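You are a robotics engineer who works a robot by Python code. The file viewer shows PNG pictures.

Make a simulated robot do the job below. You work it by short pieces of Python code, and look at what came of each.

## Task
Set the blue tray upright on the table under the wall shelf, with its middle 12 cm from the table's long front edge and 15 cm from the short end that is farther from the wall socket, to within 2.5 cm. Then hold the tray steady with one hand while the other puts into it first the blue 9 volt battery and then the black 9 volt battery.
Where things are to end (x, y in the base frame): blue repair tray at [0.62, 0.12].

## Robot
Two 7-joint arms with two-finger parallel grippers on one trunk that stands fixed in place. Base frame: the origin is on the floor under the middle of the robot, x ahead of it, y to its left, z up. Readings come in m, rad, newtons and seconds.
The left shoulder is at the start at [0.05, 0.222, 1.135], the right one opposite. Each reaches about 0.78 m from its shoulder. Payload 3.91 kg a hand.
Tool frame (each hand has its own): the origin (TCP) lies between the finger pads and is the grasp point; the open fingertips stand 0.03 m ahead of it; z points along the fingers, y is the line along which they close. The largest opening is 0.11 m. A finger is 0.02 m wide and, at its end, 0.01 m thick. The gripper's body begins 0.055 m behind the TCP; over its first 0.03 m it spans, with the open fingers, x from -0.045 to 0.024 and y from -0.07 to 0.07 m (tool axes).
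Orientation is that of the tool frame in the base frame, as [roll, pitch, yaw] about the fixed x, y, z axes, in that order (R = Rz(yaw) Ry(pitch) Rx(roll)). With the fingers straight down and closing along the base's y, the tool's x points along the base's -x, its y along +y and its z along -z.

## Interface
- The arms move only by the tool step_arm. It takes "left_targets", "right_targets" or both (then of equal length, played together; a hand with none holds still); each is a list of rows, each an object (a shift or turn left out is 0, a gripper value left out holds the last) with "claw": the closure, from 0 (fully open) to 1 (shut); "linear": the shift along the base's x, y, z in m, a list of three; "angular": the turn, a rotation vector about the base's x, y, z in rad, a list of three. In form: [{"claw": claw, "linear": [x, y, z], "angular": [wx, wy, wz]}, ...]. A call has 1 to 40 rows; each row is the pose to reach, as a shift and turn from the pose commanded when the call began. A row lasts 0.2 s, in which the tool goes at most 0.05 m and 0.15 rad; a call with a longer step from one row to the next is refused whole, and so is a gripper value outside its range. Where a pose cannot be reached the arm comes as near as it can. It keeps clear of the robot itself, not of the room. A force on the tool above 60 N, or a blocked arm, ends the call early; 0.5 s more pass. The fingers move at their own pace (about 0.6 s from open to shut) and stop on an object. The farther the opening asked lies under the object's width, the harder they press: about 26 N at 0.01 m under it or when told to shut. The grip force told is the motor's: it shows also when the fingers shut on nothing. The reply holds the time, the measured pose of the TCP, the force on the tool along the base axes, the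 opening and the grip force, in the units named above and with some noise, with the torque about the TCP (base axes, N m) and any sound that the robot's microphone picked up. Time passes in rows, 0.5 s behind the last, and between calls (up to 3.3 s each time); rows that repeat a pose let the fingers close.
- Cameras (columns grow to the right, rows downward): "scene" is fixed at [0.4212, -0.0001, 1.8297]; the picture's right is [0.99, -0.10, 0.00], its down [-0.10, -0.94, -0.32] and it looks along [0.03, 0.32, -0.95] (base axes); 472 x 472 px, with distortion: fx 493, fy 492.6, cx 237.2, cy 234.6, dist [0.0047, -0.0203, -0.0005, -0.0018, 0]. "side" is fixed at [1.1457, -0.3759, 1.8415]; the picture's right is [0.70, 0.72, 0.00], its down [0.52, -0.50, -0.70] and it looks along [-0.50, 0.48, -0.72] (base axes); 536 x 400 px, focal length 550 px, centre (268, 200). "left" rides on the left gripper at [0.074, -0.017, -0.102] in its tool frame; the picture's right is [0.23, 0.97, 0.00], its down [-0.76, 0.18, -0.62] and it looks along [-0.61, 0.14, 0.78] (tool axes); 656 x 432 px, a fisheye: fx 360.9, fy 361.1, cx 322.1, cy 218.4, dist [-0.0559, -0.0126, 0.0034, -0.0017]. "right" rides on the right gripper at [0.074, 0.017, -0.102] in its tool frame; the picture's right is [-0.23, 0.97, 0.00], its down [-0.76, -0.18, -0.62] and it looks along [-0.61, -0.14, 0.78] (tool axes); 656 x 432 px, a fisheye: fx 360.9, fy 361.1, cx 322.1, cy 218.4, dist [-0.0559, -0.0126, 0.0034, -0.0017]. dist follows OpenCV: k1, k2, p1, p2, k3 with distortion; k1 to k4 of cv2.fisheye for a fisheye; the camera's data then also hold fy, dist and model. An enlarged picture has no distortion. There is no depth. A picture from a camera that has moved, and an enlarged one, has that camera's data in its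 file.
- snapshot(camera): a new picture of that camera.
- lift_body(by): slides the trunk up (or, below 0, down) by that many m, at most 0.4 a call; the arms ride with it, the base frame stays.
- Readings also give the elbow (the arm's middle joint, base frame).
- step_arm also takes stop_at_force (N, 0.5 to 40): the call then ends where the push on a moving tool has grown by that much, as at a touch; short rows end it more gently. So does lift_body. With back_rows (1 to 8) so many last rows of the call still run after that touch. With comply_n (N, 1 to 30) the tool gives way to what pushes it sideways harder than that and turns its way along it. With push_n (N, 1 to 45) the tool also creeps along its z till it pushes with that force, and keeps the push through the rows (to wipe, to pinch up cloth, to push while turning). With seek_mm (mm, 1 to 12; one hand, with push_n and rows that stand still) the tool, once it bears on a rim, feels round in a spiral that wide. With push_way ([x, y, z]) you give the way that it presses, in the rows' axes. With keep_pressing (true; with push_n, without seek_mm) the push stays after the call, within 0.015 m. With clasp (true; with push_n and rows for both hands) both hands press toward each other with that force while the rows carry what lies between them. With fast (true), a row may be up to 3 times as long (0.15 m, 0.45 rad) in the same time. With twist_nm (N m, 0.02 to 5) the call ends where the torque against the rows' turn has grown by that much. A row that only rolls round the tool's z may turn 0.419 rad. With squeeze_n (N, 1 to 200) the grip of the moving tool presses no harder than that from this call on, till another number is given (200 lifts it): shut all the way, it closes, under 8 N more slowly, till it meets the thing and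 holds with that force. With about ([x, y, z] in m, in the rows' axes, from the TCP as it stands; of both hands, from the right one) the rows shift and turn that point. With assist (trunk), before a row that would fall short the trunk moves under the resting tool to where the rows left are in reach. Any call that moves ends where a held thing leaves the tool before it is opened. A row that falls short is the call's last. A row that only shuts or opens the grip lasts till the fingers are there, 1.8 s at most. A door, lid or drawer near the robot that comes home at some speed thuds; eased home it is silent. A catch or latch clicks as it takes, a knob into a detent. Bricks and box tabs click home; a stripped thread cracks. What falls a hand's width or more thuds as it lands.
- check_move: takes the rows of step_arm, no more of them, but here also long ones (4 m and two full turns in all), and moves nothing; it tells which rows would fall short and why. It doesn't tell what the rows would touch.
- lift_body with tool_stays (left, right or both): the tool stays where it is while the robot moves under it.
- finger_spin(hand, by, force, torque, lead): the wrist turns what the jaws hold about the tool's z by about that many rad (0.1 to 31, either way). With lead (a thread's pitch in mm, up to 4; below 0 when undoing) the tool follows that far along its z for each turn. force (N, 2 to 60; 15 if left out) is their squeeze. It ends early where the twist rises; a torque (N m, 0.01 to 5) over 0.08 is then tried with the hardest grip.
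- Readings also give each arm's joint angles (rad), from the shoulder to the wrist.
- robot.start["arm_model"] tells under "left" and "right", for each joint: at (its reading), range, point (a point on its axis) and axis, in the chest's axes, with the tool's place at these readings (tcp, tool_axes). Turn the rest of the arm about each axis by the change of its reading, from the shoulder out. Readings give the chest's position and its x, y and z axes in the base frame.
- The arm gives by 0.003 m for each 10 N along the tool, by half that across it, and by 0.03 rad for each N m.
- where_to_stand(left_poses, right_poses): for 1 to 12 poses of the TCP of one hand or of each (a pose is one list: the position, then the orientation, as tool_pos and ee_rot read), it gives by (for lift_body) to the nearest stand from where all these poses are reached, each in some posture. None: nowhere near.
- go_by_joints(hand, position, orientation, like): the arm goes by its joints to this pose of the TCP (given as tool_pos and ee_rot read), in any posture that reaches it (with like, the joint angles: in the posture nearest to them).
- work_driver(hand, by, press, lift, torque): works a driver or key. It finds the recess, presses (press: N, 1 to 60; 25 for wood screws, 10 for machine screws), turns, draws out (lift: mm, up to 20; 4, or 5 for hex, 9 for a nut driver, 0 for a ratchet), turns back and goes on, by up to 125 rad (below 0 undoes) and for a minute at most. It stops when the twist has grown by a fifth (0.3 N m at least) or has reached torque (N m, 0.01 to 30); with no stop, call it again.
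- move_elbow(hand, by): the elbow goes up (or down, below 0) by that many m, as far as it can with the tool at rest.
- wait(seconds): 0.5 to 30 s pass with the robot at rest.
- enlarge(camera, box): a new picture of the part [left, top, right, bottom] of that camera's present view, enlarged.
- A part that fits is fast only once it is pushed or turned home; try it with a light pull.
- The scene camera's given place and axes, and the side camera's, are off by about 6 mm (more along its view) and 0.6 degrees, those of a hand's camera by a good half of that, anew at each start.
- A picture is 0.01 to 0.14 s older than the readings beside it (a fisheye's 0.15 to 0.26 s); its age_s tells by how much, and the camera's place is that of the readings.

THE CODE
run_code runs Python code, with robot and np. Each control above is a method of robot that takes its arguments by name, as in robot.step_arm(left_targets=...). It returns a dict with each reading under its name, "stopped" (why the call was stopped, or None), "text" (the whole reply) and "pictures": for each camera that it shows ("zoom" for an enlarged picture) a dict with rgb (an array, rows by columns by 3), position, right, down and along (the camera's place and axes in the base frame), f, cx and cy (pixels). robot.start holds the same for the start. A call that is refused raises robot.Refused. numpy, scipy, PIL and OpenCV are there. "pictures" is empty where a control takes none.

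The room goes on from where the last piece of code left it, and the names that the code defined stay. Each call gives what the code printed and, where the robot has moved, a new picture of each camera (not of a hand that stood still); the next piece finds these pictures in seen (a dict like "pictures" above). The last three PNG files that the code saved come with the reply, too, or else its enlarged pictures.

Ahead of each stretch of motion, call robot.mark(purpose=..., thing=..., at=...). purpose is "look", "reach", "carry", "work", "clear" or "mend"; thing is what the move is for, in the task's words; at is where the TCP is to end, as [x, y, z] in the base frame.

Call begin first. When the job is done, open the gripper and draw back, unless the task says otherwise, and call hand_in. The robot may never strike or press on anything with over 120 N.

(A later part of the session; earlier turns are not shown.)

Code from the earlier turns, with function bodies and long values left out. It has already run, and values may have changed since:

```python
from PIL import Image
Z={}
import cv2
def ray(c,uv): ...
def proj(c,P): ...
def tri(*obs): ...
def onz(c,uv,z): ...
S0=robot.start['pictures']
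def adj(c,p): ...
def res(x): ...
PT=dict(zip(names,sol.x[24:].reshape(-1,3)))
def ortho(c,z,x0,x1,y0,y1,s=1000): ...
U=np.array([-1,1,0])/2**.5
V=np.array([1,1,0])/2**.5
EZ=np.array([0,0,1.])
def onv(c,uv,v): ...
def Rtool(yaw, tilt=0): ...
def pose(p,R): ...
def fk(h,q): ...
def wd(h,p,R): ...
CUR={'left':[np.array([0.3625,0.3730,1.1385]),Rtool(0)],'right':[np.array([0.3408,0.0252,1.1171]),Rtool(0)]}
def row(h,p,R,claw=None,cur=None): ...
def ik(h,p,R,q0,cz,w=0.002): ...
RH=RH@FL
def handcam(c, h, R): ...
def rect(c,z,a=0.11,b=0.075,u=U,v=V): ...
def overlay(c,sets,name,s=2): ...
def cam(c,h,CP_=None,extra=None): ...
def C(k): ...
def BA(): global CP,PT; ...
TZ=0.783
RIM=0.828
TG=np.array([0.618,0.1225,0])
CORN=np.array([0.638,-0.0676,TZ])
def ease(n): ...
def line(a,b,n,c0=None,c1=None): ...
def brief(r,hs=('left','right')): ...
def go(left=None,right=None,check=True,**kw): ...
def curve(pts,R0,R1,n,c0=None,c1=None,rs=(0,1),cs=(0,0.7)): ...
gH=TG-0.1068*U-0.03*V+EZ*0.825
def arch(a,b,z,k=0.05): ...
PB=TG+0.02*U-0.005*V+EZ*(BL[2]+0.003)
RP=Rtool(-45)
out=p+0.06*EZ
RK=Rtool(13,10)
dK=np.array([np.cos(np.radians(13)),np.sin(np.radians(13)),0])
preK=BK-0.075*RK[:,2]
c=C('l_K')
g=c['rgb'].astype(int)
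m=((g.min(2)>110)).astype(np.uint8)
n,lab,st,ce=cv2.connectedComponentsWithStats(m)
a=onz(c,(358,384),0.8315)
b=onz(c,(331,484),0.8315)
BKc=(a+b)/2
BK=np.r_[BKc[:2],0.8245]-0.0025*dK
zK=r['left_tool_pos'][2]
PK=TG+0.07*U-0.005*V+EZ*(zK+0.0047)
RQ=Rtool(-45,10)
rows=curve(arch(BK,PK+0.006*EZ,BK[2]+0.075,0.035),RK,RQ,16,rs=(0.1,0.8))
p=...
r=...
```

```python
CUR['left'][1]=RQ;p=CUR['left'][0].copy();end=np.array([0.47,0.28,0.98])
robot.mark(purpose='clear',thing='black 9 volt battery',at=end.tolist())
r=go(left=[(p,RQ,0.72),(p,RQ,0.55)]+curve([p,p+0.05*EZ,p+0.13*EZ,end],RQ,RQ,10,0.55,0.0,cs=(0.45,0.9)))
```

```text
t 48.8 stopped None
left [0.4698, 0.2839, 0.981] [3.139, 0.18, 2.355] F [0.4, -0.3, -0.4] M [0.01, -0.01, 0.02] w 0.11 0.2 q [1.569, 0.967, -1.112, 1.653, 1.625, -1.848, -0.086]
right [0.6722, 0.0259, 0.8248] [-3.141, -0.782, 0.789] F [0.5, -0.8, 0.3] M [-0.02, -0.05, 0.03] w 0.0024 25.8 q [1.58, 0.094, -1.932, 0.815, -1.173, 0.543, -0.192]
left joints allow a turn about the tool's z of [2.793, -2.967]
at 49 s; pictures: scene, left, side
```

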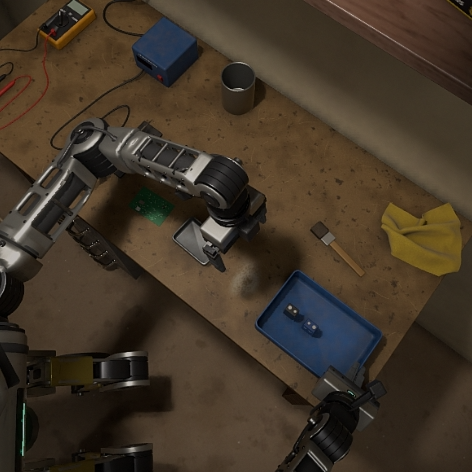

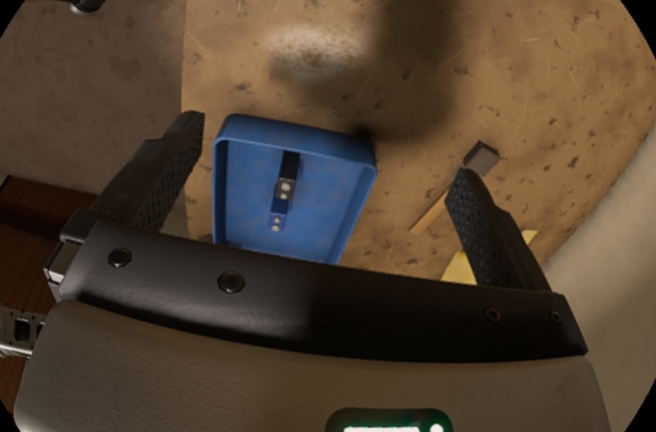

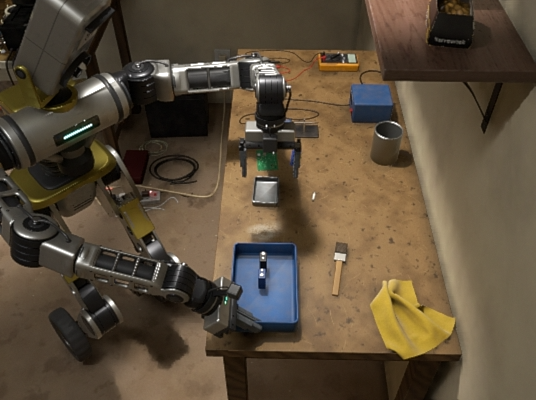

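```python
end=gH-0.17*RH[:,2]+0.01*EZ
robot.mark(purpose='clear',thing='blue tray',at=end.tolist())
r=go(right=[(gH,RH,0.75),(gH,RH,0.55)]+line(CUR['right'],(end,RH),8,0.55,0.0))
Z['s_e']=robot.enlarge(camera='scene',box=[230,240,430,440])['pictures']['zoom']
Z['d_e']=robot.enlarge(camera='side',box=[185,220,365,360])['pictures']['zoom']
def tab(c,z,s=2500):
    us=np.arange(0.30,-0.02,-1/s);vs=np.arange(-0.02,0.24,1/s);Vv,Uu=np.meshgrid(vs,us)
    P=np.r_[CORN[:2],z]+Uu.reshape(-1,1)*U+Vv.reshape(-1,1)*V;uv=proj(c,P).astype(np.float32)
    im=cv2.remap(c['rgb'],uv[:,0].reshape(Uu.shape),uv[:,1].reshape(Uu.shape),cv2.INTER_CUBIC)
    cv2.drawMarker(im,(int(0.14*s),int(0.15*s)),(255,0,0));return im
Image.fromarray(np.hstack([tab(C('s_e'),RIM),tab(C('d_e'),RIM)])).save('a.png')
overlay(C('d_e'),[(np.array([CORN]),(0,255,0))],'b.png')
e=robot.snapshot(camera='side')['pictures']['side']['rgb']
Image.fromarray(cv2.resize(np.hstack([S0['side']['rgb'][:,190:480],e[:,190:480]]),None,fx=2,fy=2,interpolation=cv2.INTER_CUBIC)).save('c.png')
```

```text
t 51.5 stopped None
left [0.4689, 0.2843, 0.9795] [3.14, 0.178, 2.357] F [0.5, -0.3, -0.5] M [-0.01, 0.04, 0.0] w 0.11 0.1 q [1.567, 0.967, -1.112, 1.653, 1.623, -1.848, -0.086]
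right [0.5862, -0.0611, 0.9568] [-3.14, -0.78, 0.785] F [0.2, -0.6, 0.1] M [-0.01, -0.02, 0.0] w 0.1096 0.0 q [2.014, 0.538, -2.033, 1.525, -1.269, 0.604, 0.131]
right joints allow a turn about the tool's z of [3.491, -3.142]
at 52 s; pictures: scene, right, side, a.png, b.png, c.png
```

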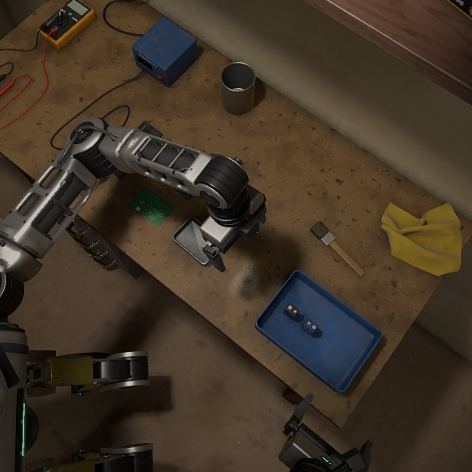

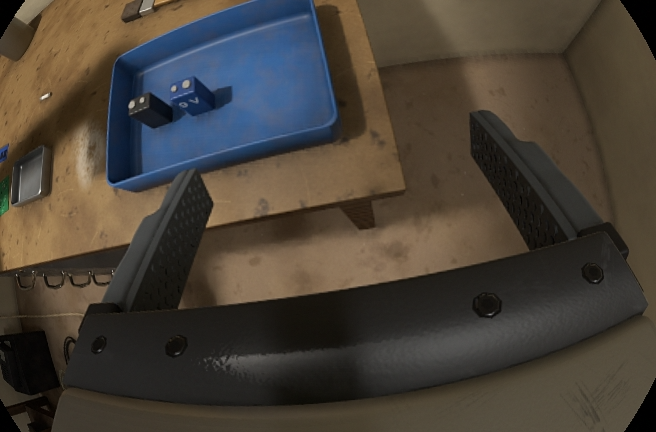

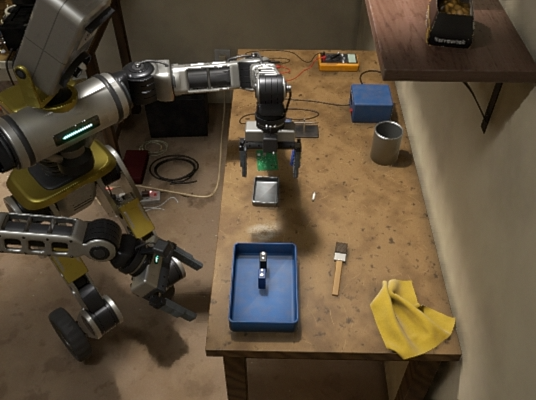

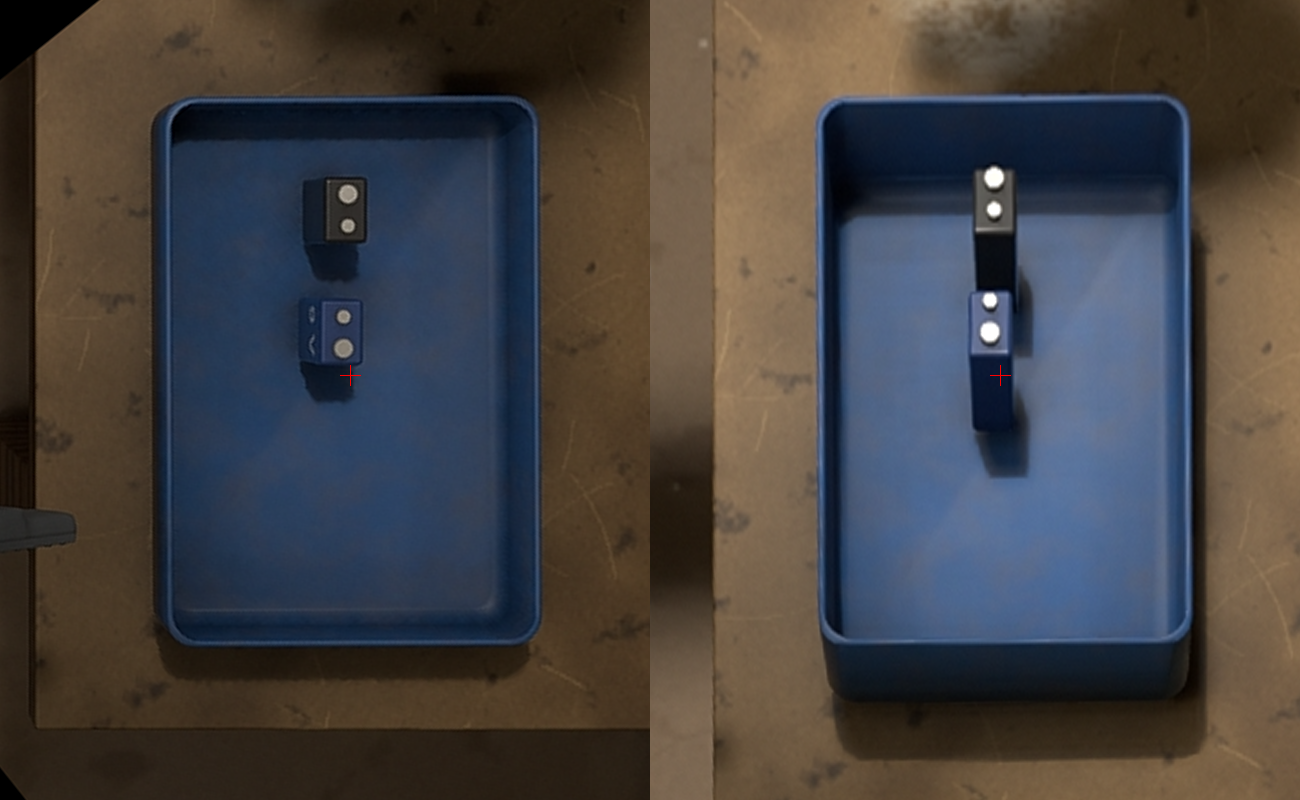

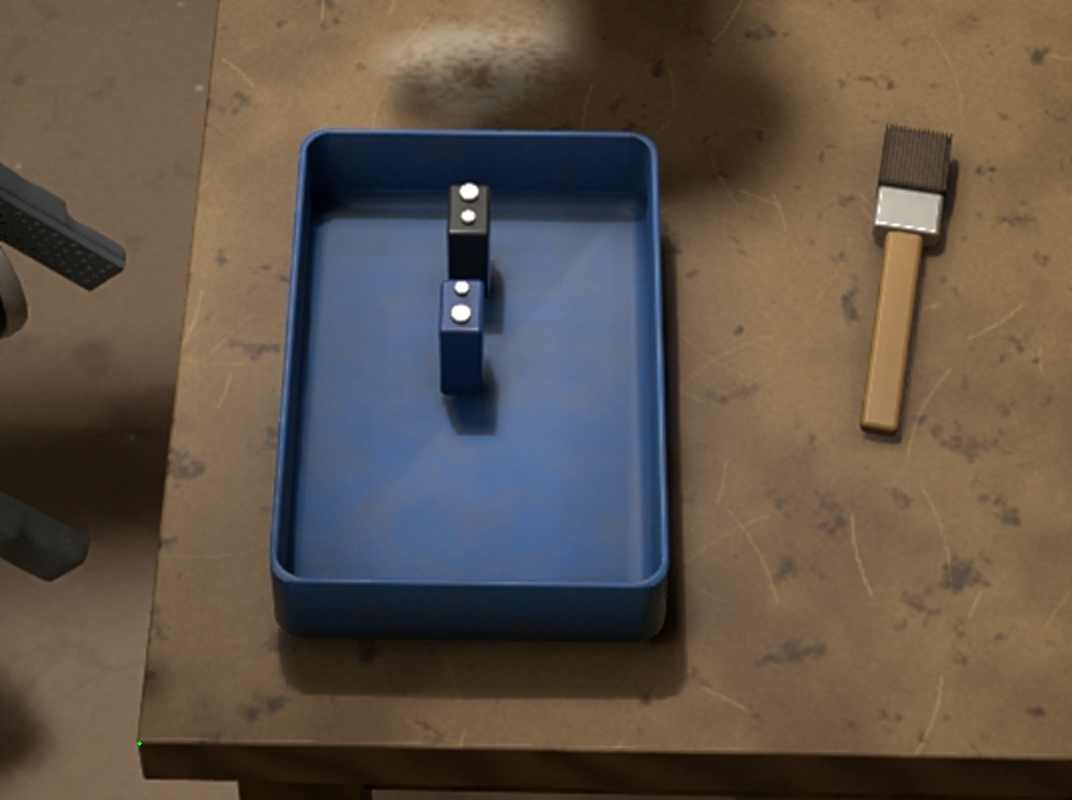

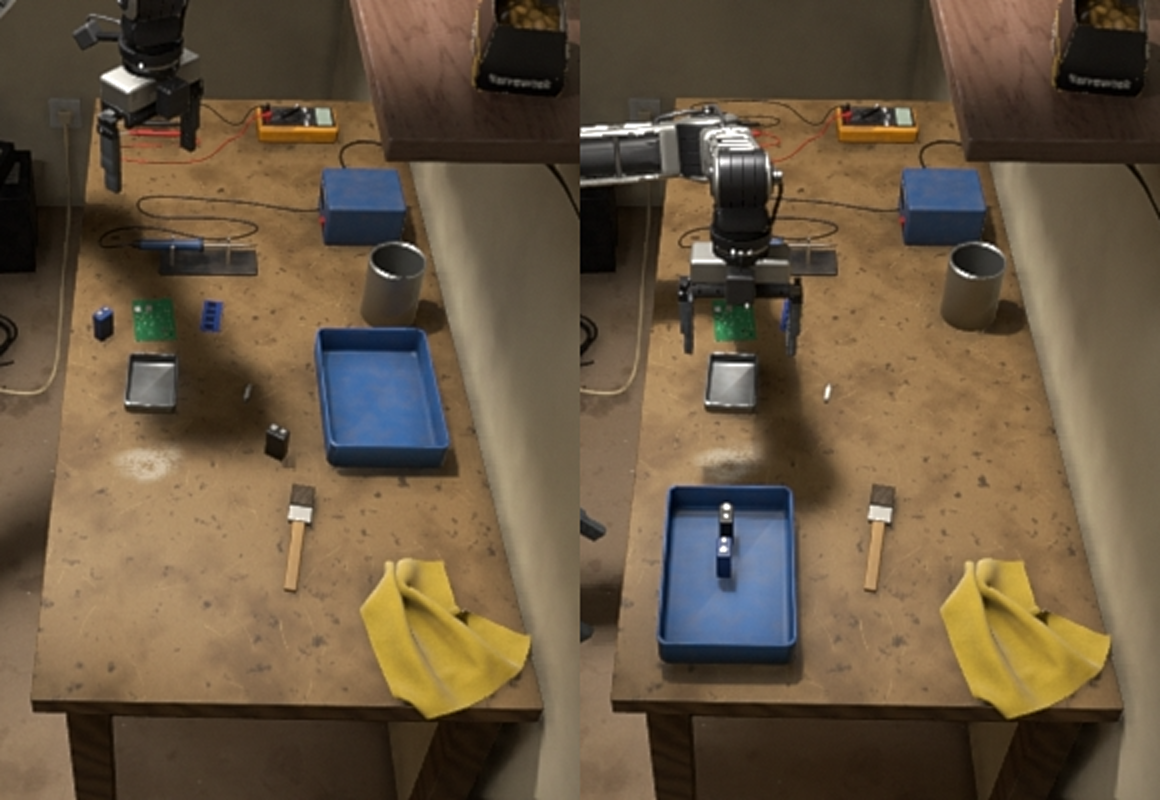

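Request:
hand_in()

```text
Handed in.
```

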